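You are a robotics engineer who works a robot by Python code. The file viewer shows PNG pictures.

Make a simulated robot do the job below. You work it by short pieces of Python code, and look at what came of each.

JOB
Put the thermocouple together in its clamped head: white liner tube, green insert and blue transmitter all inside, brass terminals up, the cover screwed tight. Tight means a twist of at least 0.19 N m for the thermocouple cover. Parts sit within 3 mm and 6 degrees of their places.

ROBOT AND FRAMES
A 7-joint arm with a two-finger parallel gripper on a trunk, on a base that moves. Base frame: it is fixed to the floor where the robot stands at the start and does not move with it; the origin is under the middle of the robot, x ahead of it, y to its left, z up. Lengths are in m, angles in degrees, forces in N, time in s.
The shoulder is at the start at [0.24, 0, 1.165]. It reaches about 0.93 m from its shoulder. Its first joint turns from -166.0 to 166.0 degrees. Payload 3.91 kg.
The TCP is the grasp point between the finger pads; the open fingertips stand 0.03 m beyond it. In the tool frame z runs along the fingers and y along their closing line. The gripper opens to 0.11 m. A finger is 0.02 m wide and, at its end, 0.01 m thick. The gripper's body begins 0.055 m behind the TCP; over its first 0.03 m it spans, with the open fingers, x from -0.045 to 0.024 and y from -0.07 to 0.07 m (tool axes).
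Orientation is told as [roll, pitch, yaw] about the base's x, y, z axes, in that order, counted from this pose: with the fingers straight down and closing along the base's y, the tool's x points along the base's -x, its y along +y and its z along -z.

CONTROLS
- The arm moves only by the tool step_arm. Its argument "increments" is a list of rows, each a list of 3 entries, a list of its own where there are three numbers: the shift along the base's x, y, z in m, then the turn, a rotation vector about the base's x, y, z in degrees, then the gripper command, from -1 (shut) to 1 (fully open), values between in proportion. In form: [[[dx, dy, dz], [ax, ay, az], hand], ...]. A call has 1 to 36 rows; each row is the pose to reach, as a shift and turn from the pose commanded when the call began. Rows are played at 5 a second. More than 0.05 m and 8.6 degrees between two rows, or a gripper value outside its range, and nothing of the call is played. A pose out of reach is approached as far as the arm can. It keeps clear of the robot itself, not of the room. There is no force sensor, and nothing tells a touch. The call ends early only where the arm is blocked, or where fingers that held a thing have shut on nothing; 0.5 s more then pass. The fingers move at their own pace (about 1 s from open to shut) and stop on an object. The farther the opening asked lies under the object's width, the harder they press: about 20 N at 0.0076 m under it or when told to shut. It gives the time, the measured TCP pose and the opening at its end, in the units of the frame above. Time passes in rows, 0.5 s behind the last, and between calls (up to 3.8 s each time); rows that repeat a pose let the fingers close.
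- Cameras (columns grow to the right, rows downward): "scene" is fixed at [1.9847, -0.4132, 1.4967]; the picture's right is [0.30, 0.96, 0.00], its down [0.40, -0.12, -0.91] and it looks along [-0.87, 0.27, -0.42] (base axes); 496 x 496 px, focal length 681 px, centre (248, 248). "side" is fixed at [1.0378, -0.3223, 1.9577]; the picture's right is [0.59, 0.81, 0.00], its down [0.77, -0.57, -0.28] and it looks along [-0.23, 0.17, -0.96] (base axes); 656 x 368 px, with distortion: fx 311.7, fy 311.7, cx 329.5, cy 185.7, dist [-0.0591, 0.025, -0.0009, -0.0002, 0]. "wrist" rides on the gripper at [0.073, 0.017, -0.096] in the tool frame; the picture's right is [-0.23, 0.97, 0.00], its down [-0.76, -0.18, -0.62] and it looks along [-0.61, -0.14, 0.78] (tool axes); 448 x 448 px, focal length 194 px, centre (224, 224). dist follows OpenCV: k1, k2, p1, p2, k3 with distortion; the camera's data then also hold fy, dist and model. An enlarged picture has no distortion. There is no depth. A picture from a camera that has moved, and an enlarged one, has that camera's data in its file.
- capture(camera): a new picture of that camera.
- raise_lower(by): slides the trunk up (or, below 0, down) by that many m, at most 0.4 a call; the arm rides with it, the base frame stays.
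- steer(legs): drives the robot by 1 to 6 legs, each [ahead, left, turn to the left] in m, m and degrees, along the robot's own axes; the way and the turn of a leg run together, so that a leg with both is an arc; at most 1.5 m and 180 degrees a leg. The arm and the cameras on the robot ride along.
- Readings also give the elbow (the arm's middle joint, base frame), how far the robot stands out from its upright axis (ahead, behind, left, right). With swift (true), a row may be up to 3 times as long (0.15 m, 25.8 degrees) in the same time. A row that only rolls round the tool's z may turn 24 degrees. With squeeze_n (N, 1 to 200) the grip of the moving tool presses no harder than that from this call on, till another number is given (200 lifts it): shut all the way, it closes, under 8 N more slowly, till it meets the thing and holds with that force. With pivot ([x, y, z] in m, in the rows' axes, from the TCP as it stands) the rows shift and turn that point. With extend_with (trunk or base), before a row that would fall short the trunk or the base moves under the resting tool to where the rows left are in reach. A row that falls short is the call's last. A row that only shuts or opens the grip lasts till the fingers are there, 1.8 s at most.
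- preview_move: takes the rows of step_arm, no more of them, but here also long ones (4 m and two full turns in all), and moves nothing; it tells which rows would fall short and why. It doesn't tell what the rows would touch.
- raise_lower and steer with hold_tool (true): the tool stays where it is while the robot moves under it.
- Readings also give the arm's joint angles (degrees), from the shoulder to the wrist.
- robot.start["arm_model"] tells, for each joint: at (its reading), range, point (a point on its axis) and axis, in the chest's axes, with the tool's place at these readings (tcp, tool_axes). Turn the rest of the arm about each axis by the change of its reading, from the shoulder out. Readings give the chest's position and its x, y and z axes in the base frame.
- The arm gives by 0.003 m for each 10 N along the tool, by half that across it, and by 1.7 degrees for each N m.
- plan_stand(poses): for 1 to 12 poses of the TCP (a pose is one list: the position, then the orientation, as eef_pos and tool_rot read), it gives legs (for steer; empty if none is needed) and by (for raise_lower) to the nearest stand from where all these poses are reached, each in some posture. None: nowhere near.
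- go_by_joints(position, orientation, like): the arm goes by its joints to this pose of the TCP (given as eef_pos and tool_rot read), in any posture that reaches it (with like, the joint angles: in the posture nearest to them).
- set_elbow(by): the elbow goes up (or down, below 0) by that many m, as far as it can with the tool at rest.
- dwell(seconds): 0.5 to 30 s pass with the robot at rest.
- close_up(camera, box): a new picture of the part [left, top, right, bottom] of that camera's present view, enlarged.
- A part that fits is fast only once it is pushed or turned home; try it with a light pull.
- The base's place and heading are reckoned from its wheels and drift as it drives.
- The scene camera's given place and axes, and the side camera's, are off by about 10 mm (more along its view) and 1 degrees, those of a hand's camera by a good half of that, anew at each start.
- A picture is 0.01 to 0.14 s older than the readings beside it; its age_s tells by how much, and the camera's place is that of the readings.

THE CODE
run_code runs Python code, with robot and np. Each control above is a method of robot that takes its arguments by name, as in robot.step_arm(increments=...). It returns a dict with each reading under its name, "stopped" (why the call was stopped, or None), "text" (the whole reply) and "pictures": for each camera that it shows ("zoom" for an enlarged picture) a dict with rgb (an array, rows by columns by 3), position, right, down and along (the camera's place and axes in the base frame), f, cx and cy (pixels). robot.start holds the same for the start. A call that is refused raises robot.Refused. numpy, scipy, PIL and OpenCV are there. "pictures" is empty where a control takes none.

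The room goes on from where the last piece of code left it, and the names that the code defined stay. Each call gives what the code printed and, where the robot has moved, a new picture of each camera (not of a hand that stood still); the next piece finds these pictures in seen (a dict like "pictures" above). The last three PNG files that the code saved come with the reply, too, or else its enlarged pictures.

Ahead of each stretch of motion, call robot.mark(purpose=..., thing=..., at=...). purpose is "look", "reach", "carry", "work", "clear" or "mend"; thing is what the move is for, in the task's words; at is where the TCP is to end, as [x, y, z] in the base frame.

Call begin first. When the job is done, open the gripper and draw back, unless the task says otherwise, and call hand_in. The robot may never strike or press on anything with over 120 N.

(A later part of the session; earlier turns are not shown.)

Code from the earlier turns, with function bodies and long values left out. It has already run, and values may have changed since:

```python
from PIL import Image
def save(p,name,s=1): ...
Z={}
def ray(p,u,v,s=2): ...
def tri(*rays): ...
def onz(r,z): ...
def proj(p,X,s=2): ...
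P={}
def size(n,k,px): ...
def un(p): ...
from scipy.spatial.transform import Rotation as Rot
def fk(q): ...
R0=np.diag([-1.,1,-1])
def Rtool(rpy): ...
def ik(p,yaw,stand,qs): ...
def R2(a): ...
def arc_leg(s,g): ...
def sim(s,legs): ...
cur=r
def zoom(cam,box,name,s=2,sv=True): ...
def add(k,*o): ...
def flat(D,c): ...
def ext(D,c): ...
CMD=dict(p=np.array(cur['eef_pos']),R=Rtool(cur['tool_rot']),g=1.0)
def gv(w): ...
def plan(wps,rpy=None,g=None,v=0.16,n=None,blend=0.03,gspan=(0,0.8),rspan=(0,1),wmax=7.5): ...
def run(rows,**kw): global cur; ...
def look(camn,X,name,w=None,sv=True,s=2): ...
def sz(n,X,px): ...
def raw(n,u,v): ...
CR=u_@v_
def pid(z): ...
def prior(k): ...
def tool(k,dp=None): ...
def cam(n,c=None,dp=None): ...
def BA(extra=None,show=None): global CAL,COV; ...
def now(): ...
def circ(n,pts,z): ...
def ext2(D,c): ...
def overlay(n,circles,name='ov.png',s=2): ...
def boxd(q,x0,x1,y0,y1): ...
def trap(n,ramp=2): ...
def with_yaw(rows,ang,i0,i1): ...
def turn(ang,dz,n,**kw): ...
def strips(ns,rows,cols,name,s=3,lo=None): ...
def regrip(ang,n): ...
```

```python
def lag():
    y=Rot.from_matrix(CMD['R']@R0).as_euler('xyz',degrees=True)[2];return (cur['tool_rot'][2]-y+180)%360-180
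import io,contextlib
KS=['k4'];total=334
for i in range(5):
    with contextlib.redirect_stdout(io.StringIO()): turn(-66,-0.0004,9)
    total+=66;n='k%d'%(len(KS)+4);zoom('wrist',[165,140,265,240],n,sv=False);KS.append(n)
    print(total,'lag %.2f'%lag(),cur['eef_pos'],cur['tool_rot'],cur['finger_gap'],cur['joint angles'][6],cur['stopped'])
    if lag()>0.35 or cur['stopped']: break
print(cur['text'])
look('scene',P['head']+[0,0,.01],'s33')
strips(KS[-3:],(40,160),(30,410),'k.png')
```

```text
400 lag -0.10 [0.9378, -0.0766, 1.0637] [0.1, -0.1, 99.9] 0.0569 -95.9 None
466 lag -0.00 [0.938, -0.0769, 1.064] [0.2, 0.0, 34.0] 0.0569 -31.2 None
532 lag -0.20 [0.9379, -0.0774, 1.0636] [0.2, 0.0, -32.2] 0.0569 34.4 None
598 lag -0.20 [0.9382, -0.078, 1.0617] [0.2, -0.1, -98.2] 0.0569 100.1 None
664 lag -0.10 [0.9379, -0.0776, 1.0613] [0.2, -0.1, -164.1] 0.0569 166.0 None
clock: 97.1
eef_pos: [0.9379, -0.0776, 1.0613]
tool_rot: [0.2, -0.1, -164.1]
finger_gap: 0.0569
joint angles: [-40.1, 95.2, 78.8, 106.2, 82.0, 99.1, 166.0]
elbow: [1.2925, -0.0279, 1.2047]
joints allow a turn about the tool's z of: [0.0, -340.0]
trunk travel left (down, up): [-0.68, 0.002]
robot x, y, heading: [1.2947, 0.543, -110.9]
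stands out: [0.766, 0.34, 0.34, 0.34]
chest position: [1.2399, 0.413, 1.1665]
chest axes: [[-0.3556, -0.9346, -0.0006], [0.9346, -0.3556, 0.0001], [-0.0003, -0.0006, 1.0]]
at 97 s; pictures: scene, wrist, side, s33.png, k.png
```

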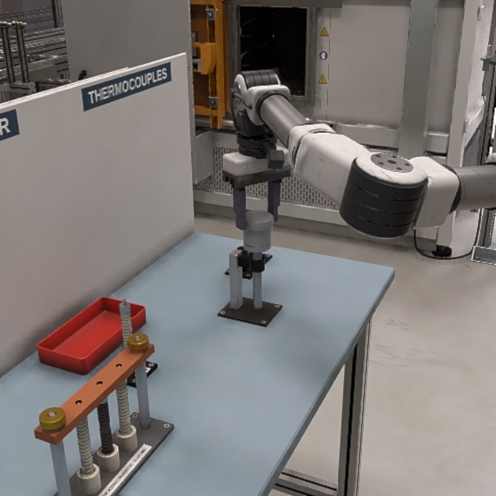

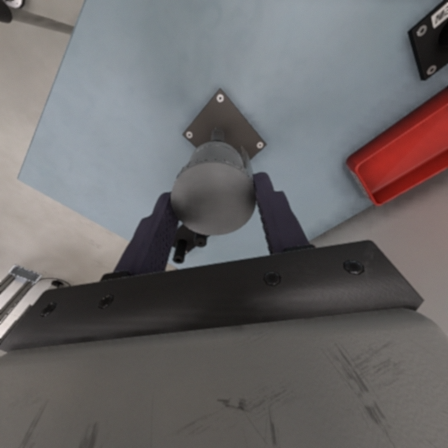

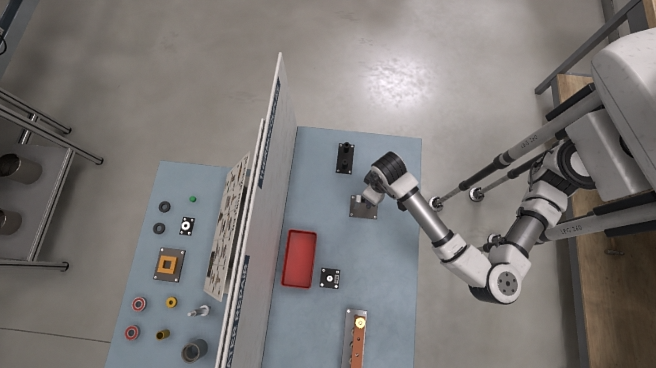

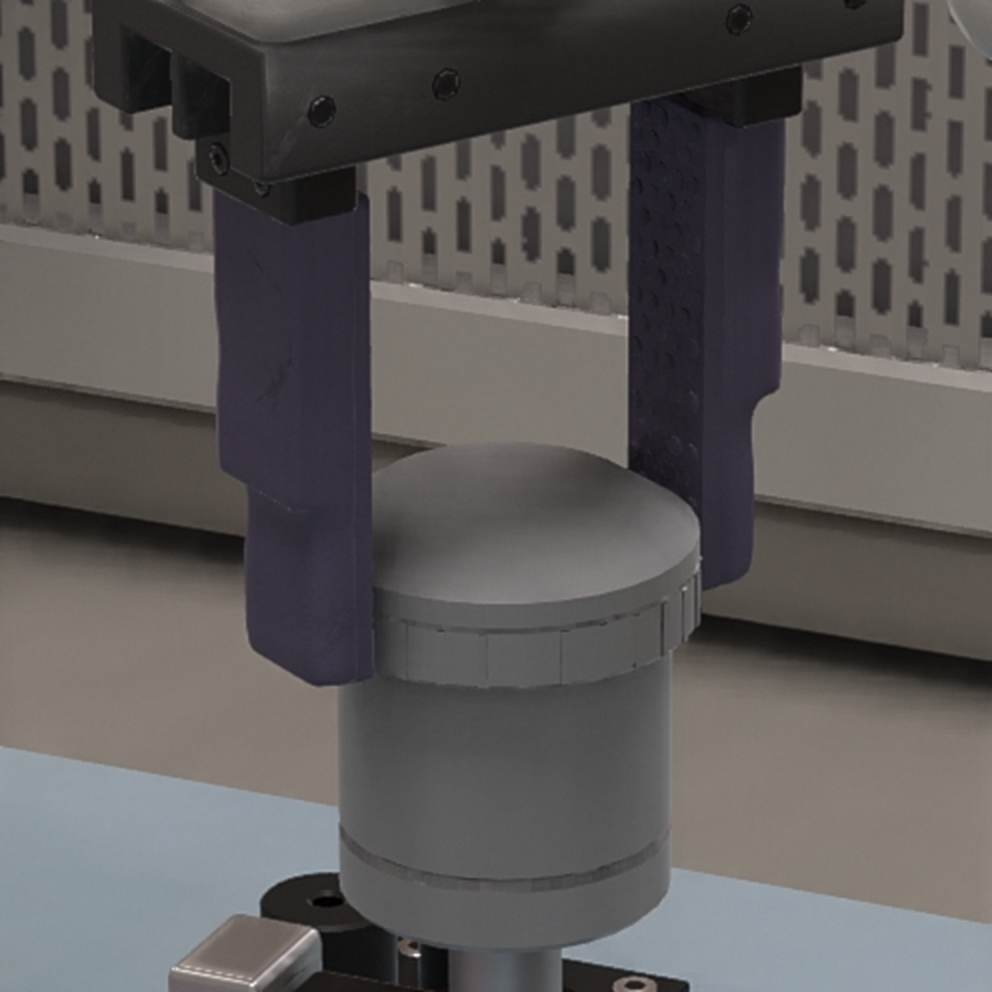

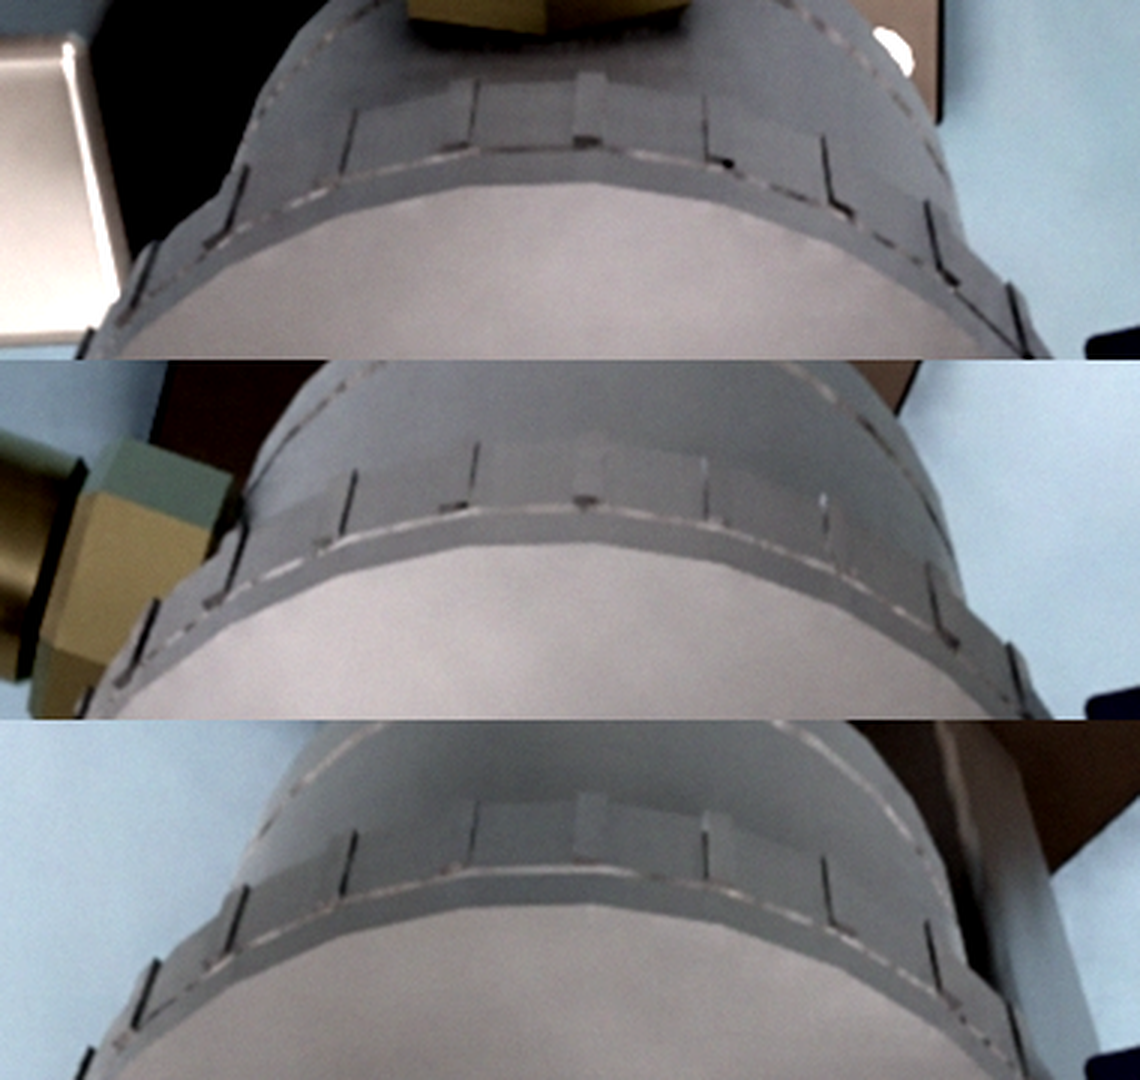

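```python
robot.mark(purpose='work',thing='thermocouple cover',at=[0.937,-0.077,1.061])
with contextlib.redirect_stdout(io.StringIO()): regrip(330,16)
print(cur['eef_pos'],cur['tool_rot'],cur['finger_gap'],cur['stopped'])
assert 0.054<cur['finger_gap']<0.06 and not cur['stopped']
KS=['m0'];zoom('wrist',[165,140,265,240],'m0',sv=False);look('scene',P['head']+[0,0,.01],'sm0',sv=False)
for i in range(5):
    with contextlib.redirect_stdout(io.StringIO()): turn(-66,-0.00037,9)
    total+=66;n='m%d'%len(KS);zoom('wrist',[165,140,265,240],n,sv=False);look('scene',P['head']+[0,0,.01],'s'+n,sv=False);KS.append(n)
    print(total,'lag %.2f'%lag(),cur['eef_pos'],cur['tool_rot'],cur['finger_gap'],cur['joint angles'][6],cur['stopped'])
    if lag()>0.25 or cur['stopped']: break
print(cur['text'])
look('scene',P['head']+[0,0,.01],'s34')
strips(KS[-3:],(40,160),(30,410),'k.png')
```

```text
[0.9382, -0.0769, 1.0624] [0.2, -0.1, 166.0] 0.0573 None
730 lag -0.00 [0.9379, -0.0773, 1.062] [0.1, 0.1, 100.0] 0.0573 -96.3 None
796 lag 0.10 [0.9378, -0.0775, 1.0634] [0.2, 0.2, 34.1] 0.0573 -31.2 None
862 lag -0.20 [0.9378, -0.0771, 1.063] [0.2, 0.3, -32.2] 0.0573 34.4 None
928 lag -0.10 [0.9384, -0.0768, 1.0628] [0.1, 0.1, -98.1] 0.0573 100.3 None
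994 lag -0.30 [0.9386, -0.077, 1.0625] [0.0, 0.1, -164.3] 0.0573 166.2 None
clock: 113.7
eef_pos: [0.9386, -0.077, 1.0625]
tool_rot: [0.0, 0.1, -164.3]
finger_gap: 0.0573
joint angles: [-39.9, 94.7, 78.7, 106.0, 82.3, 99.7, 166.2]
elbow: [1.2903, -0.0285, 1.2033]
joints allow a turn about the tool's z of: [0.0, -340.0]
trunk travel left (down, up): [-0.68, 0.002]
robot x, y, heading: [1.2947, 0.543, -110.9]
stands out: [0.765, 0.34, 0.34, 0.34]
chest position: [1.2417, 0.4134, 1.1666]
chest axes: [[-0.3556, -0.9346, 0.0002], [0.9346, -0.3556, 0.0], [0.0, 0.0002, 1.0]]
at 114 s; pictures: scene, wrist, side, s34.png, k.png
```

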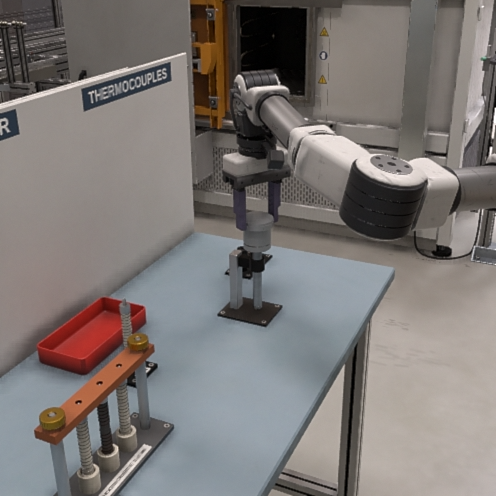

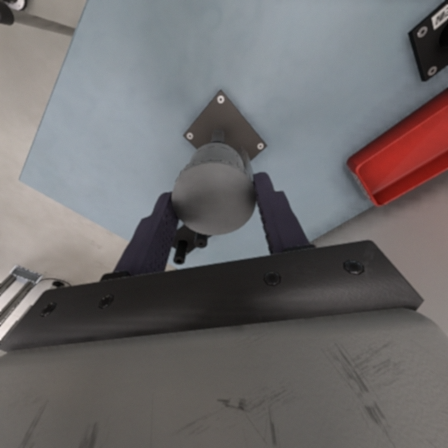

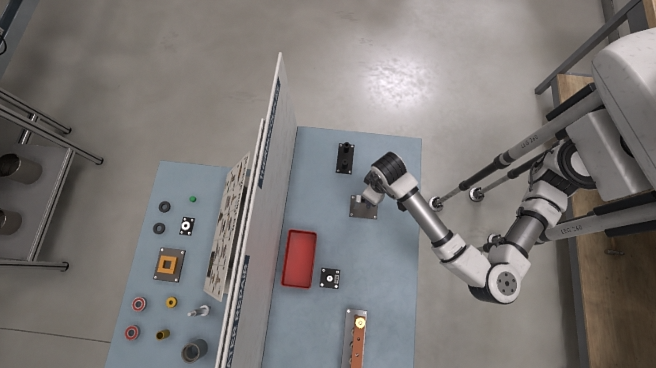

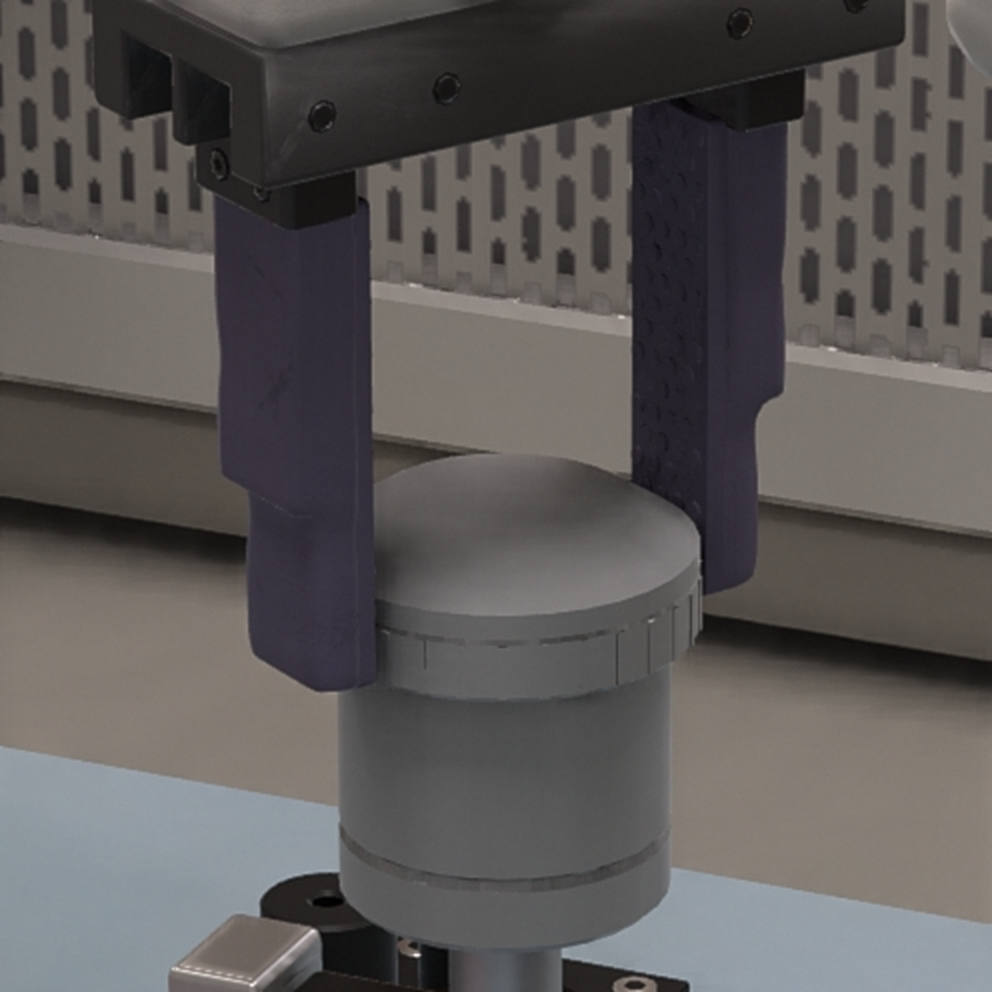

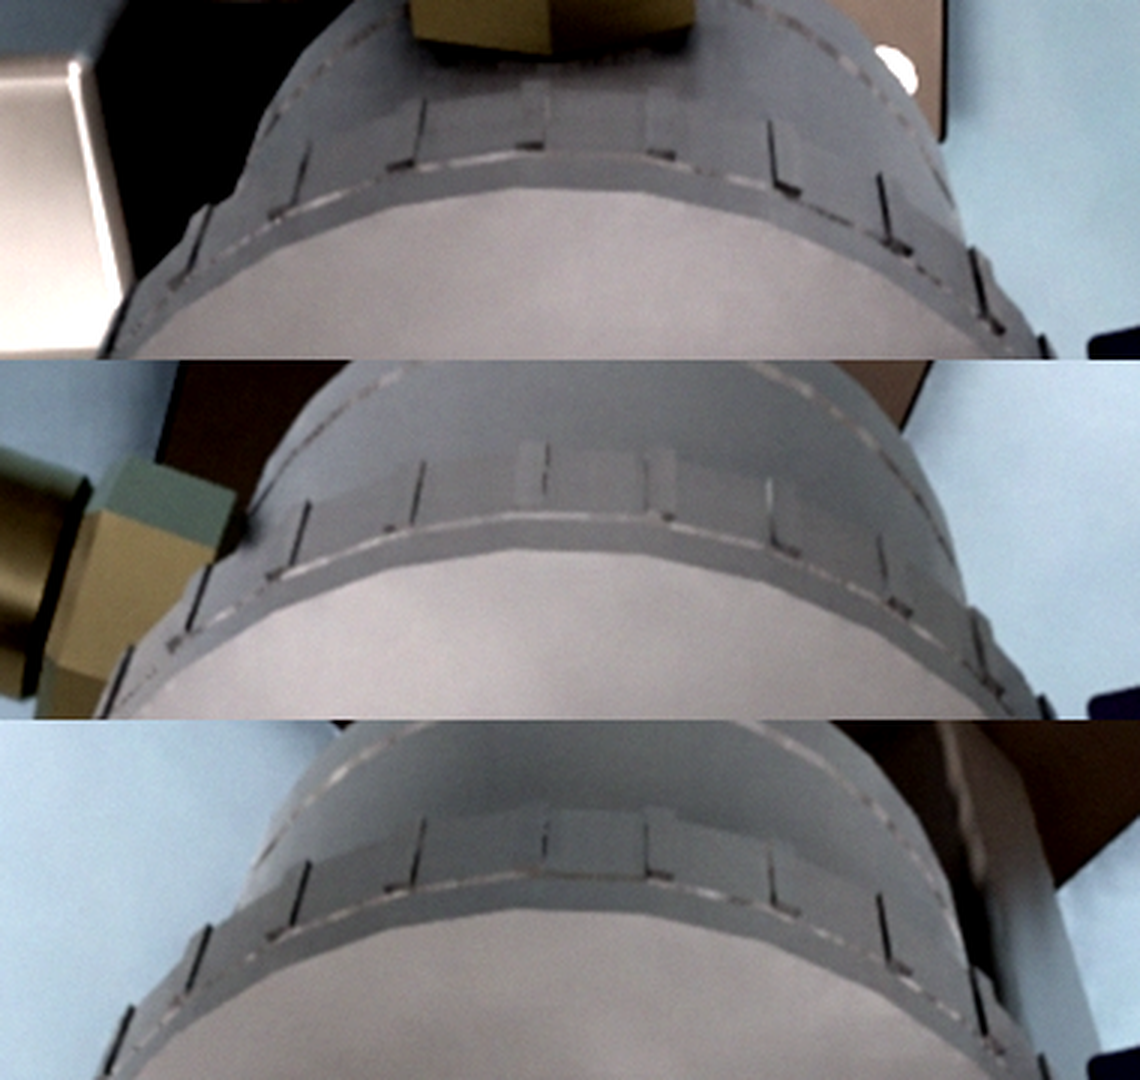

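```python
robot.mark(purpose='work',thing='thermocouple cover',at=[0.937,-0.077,1.06])
with contextlib.redirect_stdout(io.StringIO()): regrip(270,13)
print(cur['eef_pos'],cur['tool_rot'],cur['finger_gap'],cur['stopped'])
assert 0.054<cur['finger_gap']<0.06 and not cur['stopped']
KS=['n0'];zoom('wrist',[165,140,265,240],'n0',sv=False);look('scene',P['head']+[0,0,.01],'sn0',sv=False)
for a,nr in ((78,11),(42,6)):
    with contextlib.redirect_stdout(io.StringIO()): turn(-a,-0.002*a/360,nr)
    total+=a;n='n%d'%len(KS);zoom('wrist',[165,140,265,240],n,sv=False);look('scene',P['head']+[0,0,.01],'s'+n,sv=False);KS.append(n)
    print(total,'lag %.2f'%lag(),cur['eef_pos'],cur['tool_rot'],cur['finger_gap'],cur['joint angles'][6],cur['stopped'])
    if lag()>0.25 or cur['stopped']: break
print(cur['text'])
look('scene',P['head']+[0,0,.01],'s35')
strips(KS[-3:],(40,160),(30,410),'k.png')
```

```text
[0.9375, -0.0783, 1.0594] [0.3, 0.0, 106.0] 0.0573 None
1072 lag 0.20 [0.9373, -0.0783, 1.059] [0.3, 0.2, 28.2] 0.0573 -24.7 None
1114 lag 0.60 [0.9388, -0.0768, 1.0618] [0.0, 0.0, -13.4] 0.0564 16.2 None
clock: 122.8
eef_pos: [0.9388, -0.0768, 1.0618]
tool_rot: [0.0, 0.0, -13.4]
finger_gap: 0.0564
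joint angles: [-40.9, 99.8, 82.6, 106.1, 78.5, 94.3, 16.2]
elbow: [1.2935, -0.0231, 1.2288]
joints allow a turn about the tool's z of: [150.0, -190.0]
trunk travel left (down, up): [-0.68, 0.002]
robot x, y, heading: [1.2947, 0.543, -110.9]
stands out: [0.765, 0.34, 0.34, 0.34]
chest position: [1.2418, 0.4126, 1.1652]
chest axes: [[-0.3556, -0.9346, 0.0], [0.9346, -0.3556, 0.0], [0.0, 0.0, 1.0]]
at 123 s; pictures: scene, wrist, side, s35.png, k.png
```

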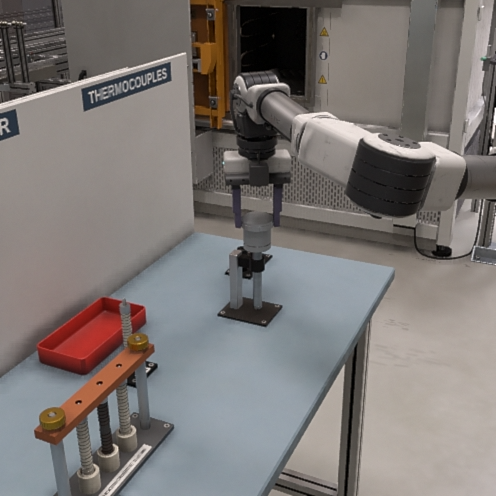

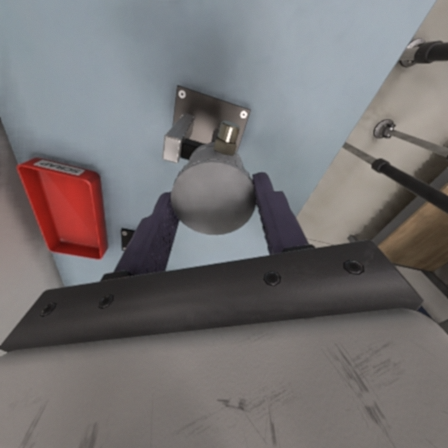

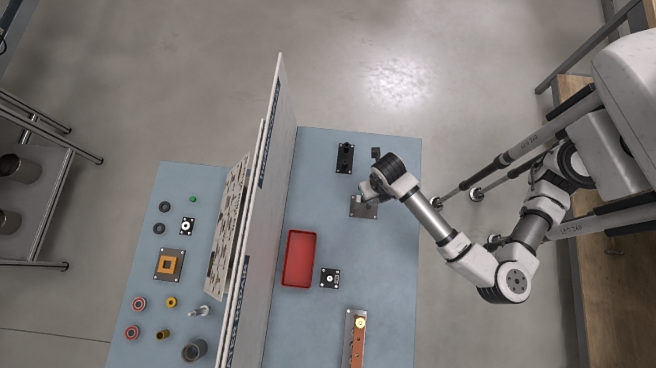

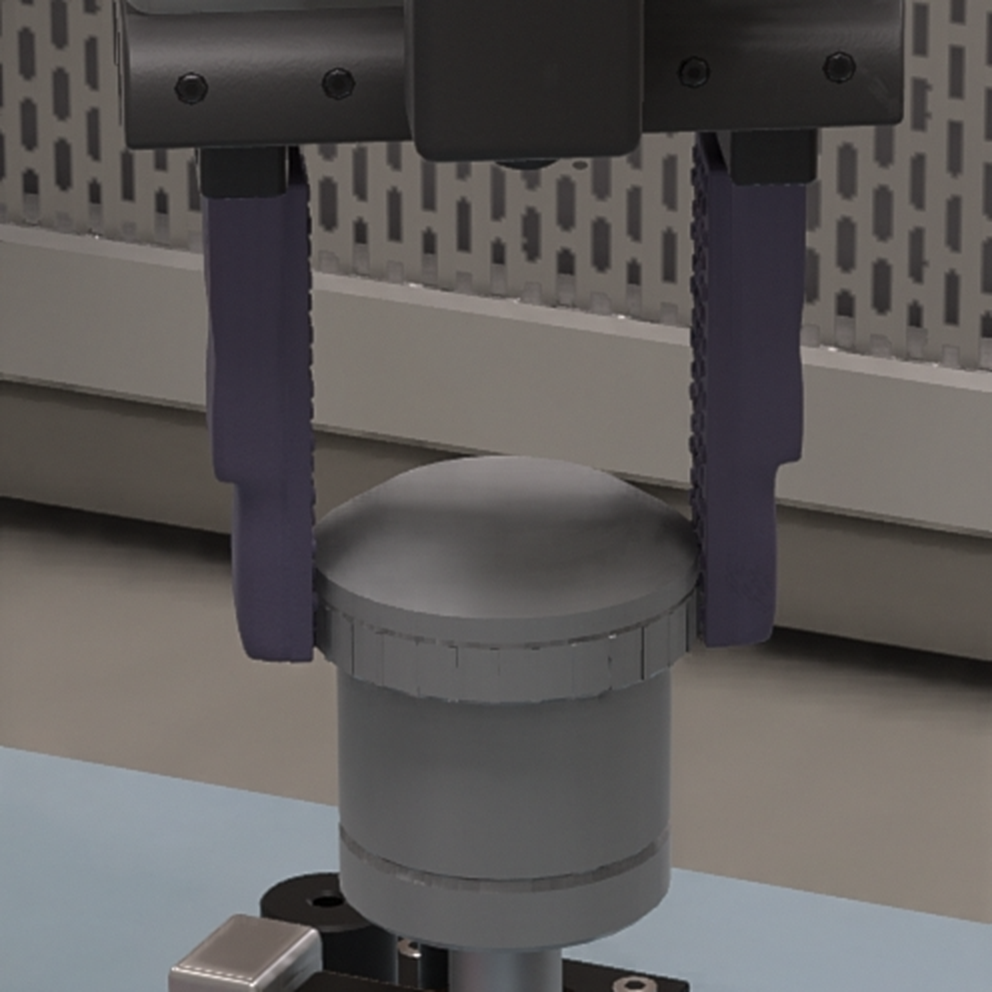

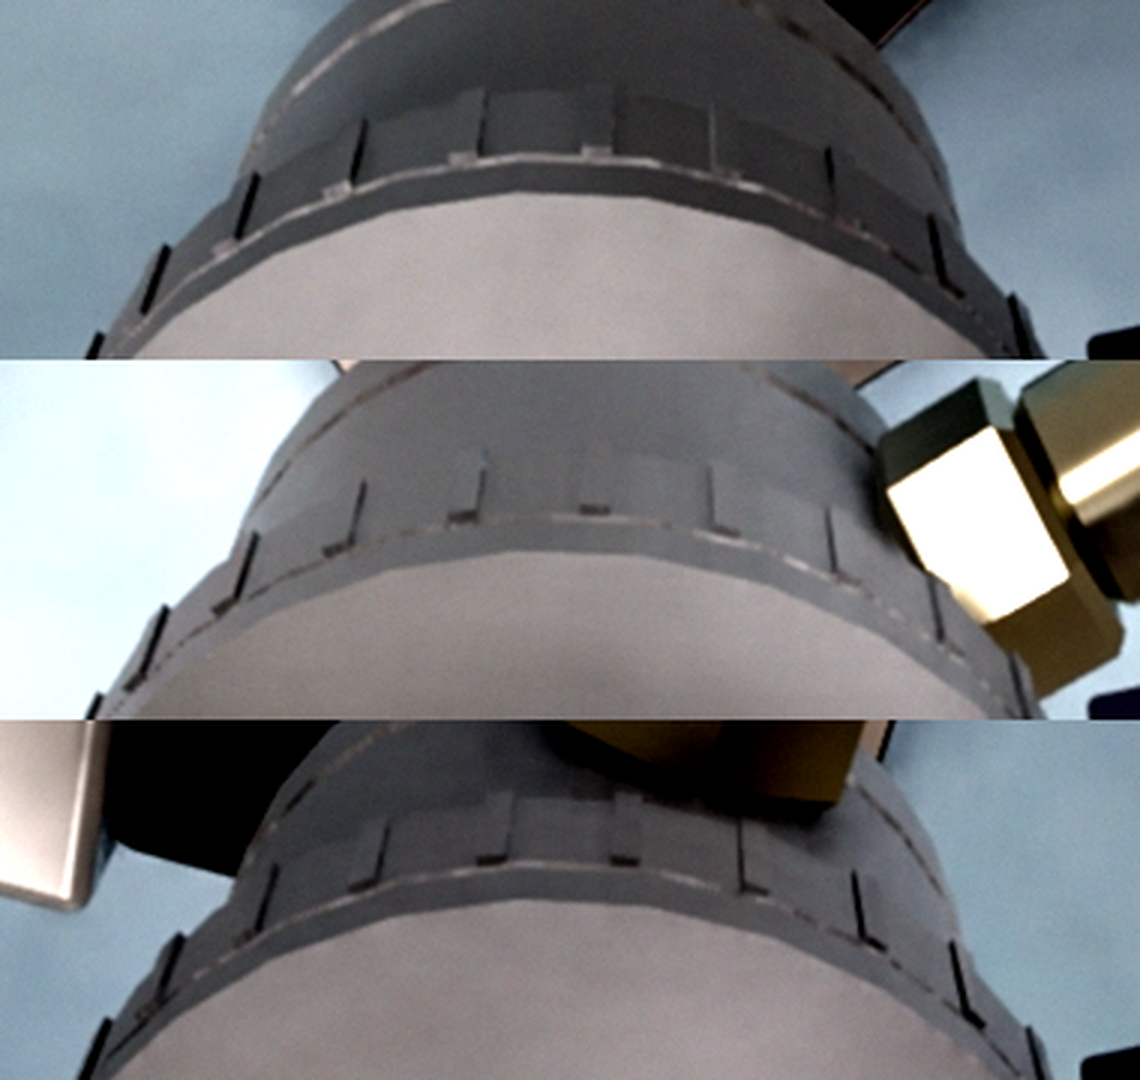

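```python
t,R=now()
w=Z['n2'];print('camera yaw',Rot.from_matrix(np.c_[w['right'],w['down'],w['along']]@CR.T@R0).as_euler('xyz',degrees=True))
def yaw_from_joints(q): 
    _,Rl,_=fk(np.array(q));return Rot.from_matrix(Rot.from_euler('z',-110.83,degrees=True).as_matrix()@Rl@R0).as_euler('xyz',degrees=True)[2]
print('joint-based lag now',yaw_from_joints(cur['joint angles'])+14)
print('while free',yaw_from_joints([-40.7,98.8,80.9,105.8,78.9,96.0,-32.3])-35,yaw_from_joints([-40.4,97.5,80.0,105.9,80.3,97.5,102.3])+100,yaw_from_joints([-40.1,95.2,78.8,106.2,82.0,99.1,166.0])+164)
def edge(n,c0,c1):
    a=np.asarray(Z[n]['rgb']).astype(float).mean(2)[280:314,c0:c1].mean(1);g=np.abs(np.diff(a));i=g.argmax();w=g[max(i-2,0):i+3];return 280+max(i-2,0)+(w*np.arange(len(w))).sum()/w.sum()
for n in ['s28','s31','s33','s34','sn1','s35']: print(n,round(edge(n,240,265)/3.125,2))
```

```text
tool now [ 0.9378 -0.0769  1.0607] [  0.0095  -0.0048 -13.3757] minus cmd mm [ 0.1  1.  -0.2]
camera yaw [  0.019   -0.0095 -13.3514]
joint-based lag now 0.6980097805774008
while free 0.05181345121368963 0.09540532601630503 -0.07566666583429082
s28 92.56
s31 94.41
s33 96.3
s34 98.21
sn1 98.64
s35 98.53
at 123 s; pictures: none, as the robot has not moved
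```

```python
p0=CMD['p'].copy();tg=p0+[0.03,0.05,0.12]
robot.mark(purpose='clear',thing='thermocouple cover',at=tg.round(3).tolist())
CMD['g']=gv(0.08)
rows=[[[0,0,0],[0,0,0],gv(0.08)]]+plan([p0+[0,0,0.06],tg],g=1.0,blend=0.025,n=8)
run(rows)
look('scene',P['head'],'s36');look('side',P['head'],'d36');zoom('side',[250,110,450,368],'d37')
```

```text
clock: 125.5
eef_pos: [0.9678, -0.028, 1.1783]
tool_rot: [0.3, 0.2, -14.0]
finger_gap: 0.1087
joint angles: [-45.3, 107.9, 68.6, 109.2, 65.2, 103.0, 13.0]
elbow: [1.3137, -0.0036, 1.2875]
joints allow a turn about the tool's z of: [160.0, -190.0]
trunk travel left (down, up): [-0.68, 0.002]
robot x, y, heading: [1.2947, 0.5429, -110.9]
stands out: [0.719, 0.34, 0.34, 0.34]
chest position: [1.2417, 0.4126, 1.1651]
chest axes: [[-0.3556, -0.9346, -0.0001], [0.9346, -0.3556, 0.0], [-0.0001, 0.0, 1.0]]
stopped None cmd [ 0.9677 -0.0279  1.1809] [ -0.0004   0.0001 -14.    ] err mm [ 0.1 -0.1 -2.6]
at 125 s; pictures: scene, wrist, side, s36.png, d36.png, d37.png
```

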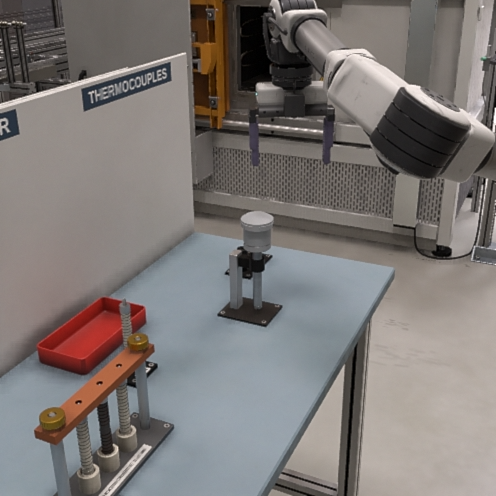

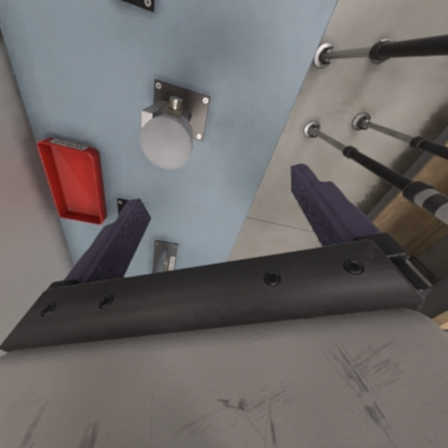

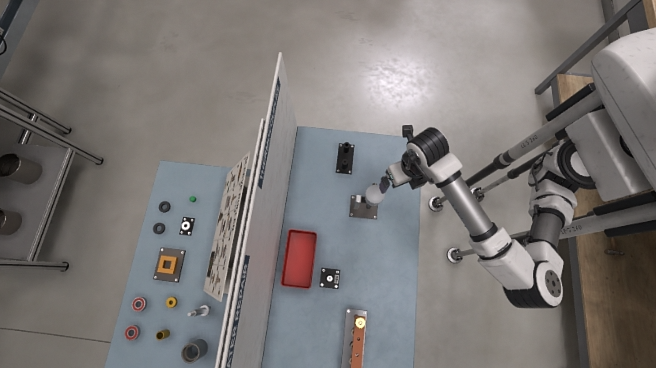

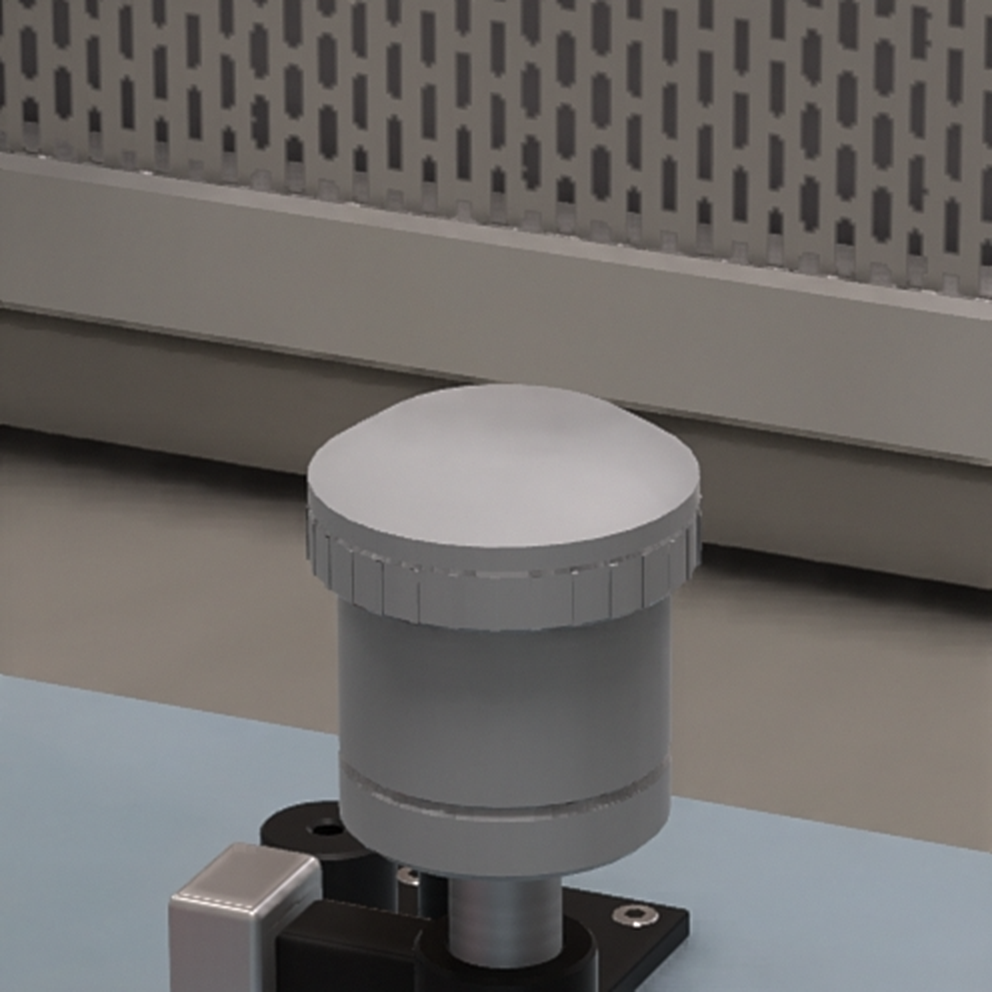

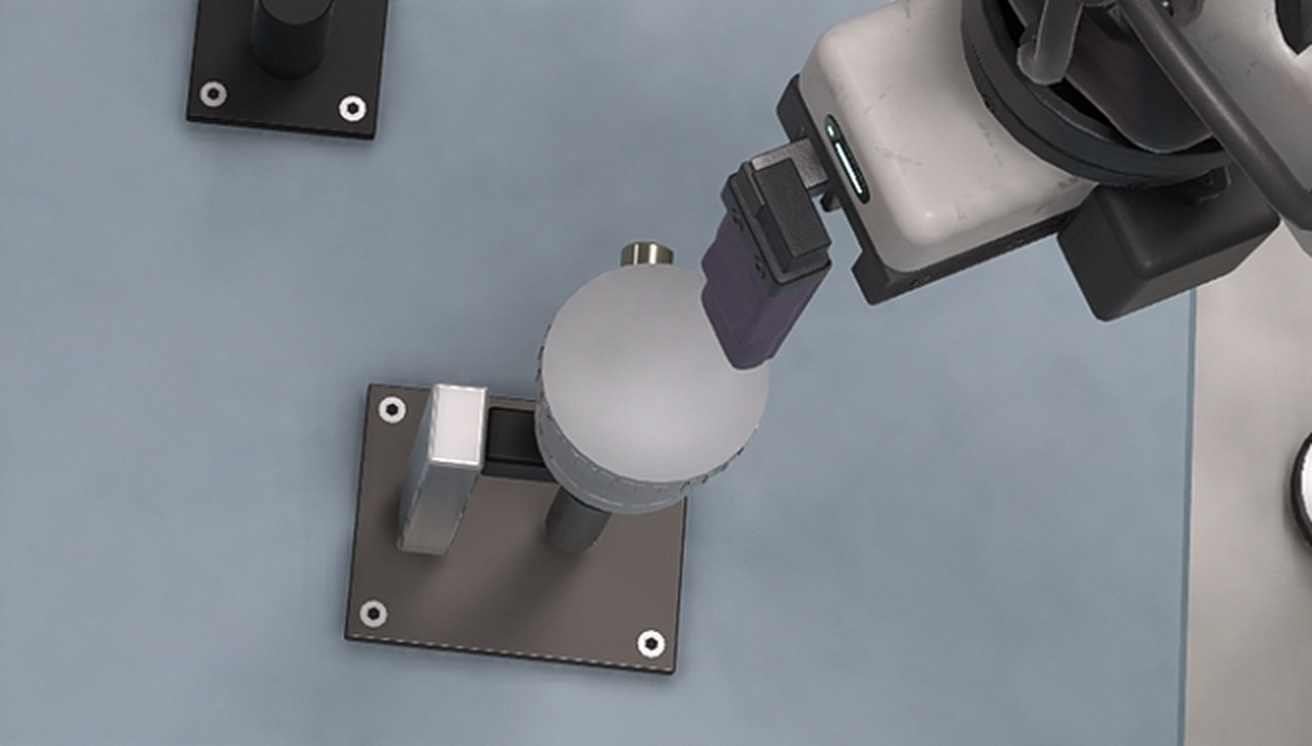

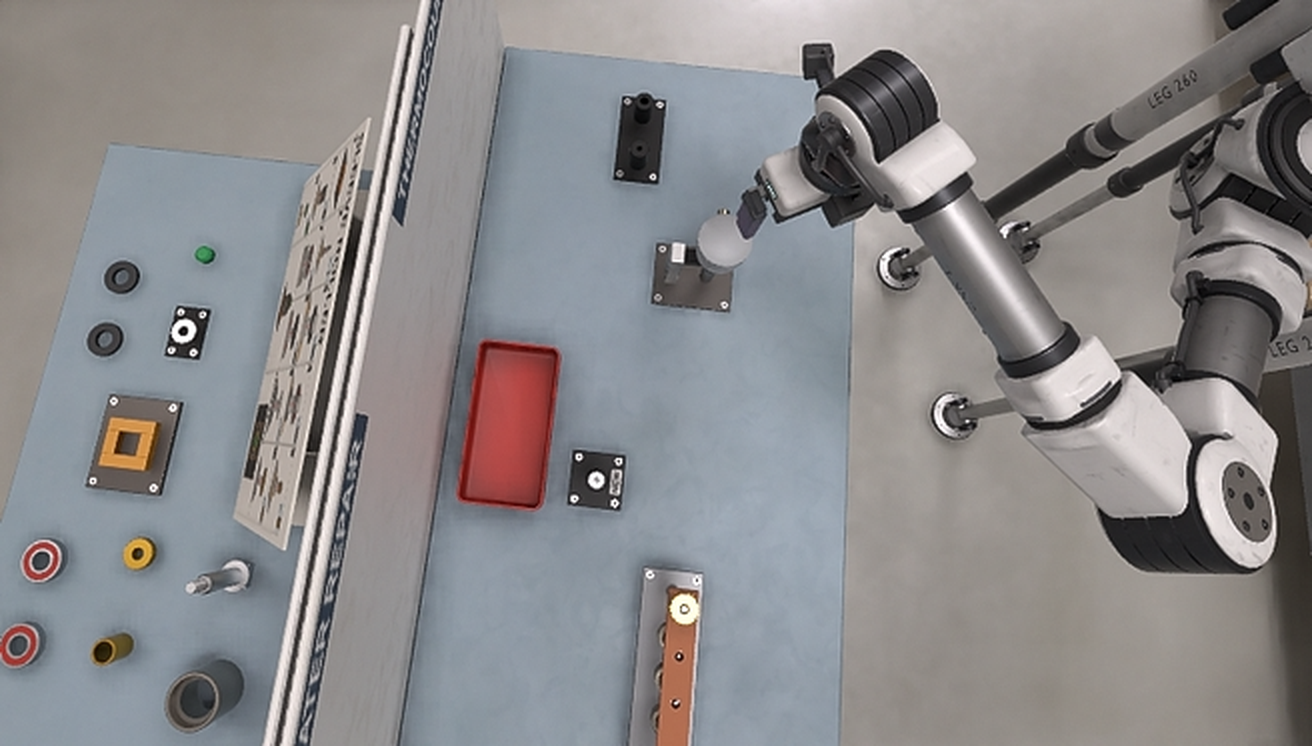

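Request:
hand_in()

```text
Handed in.
```

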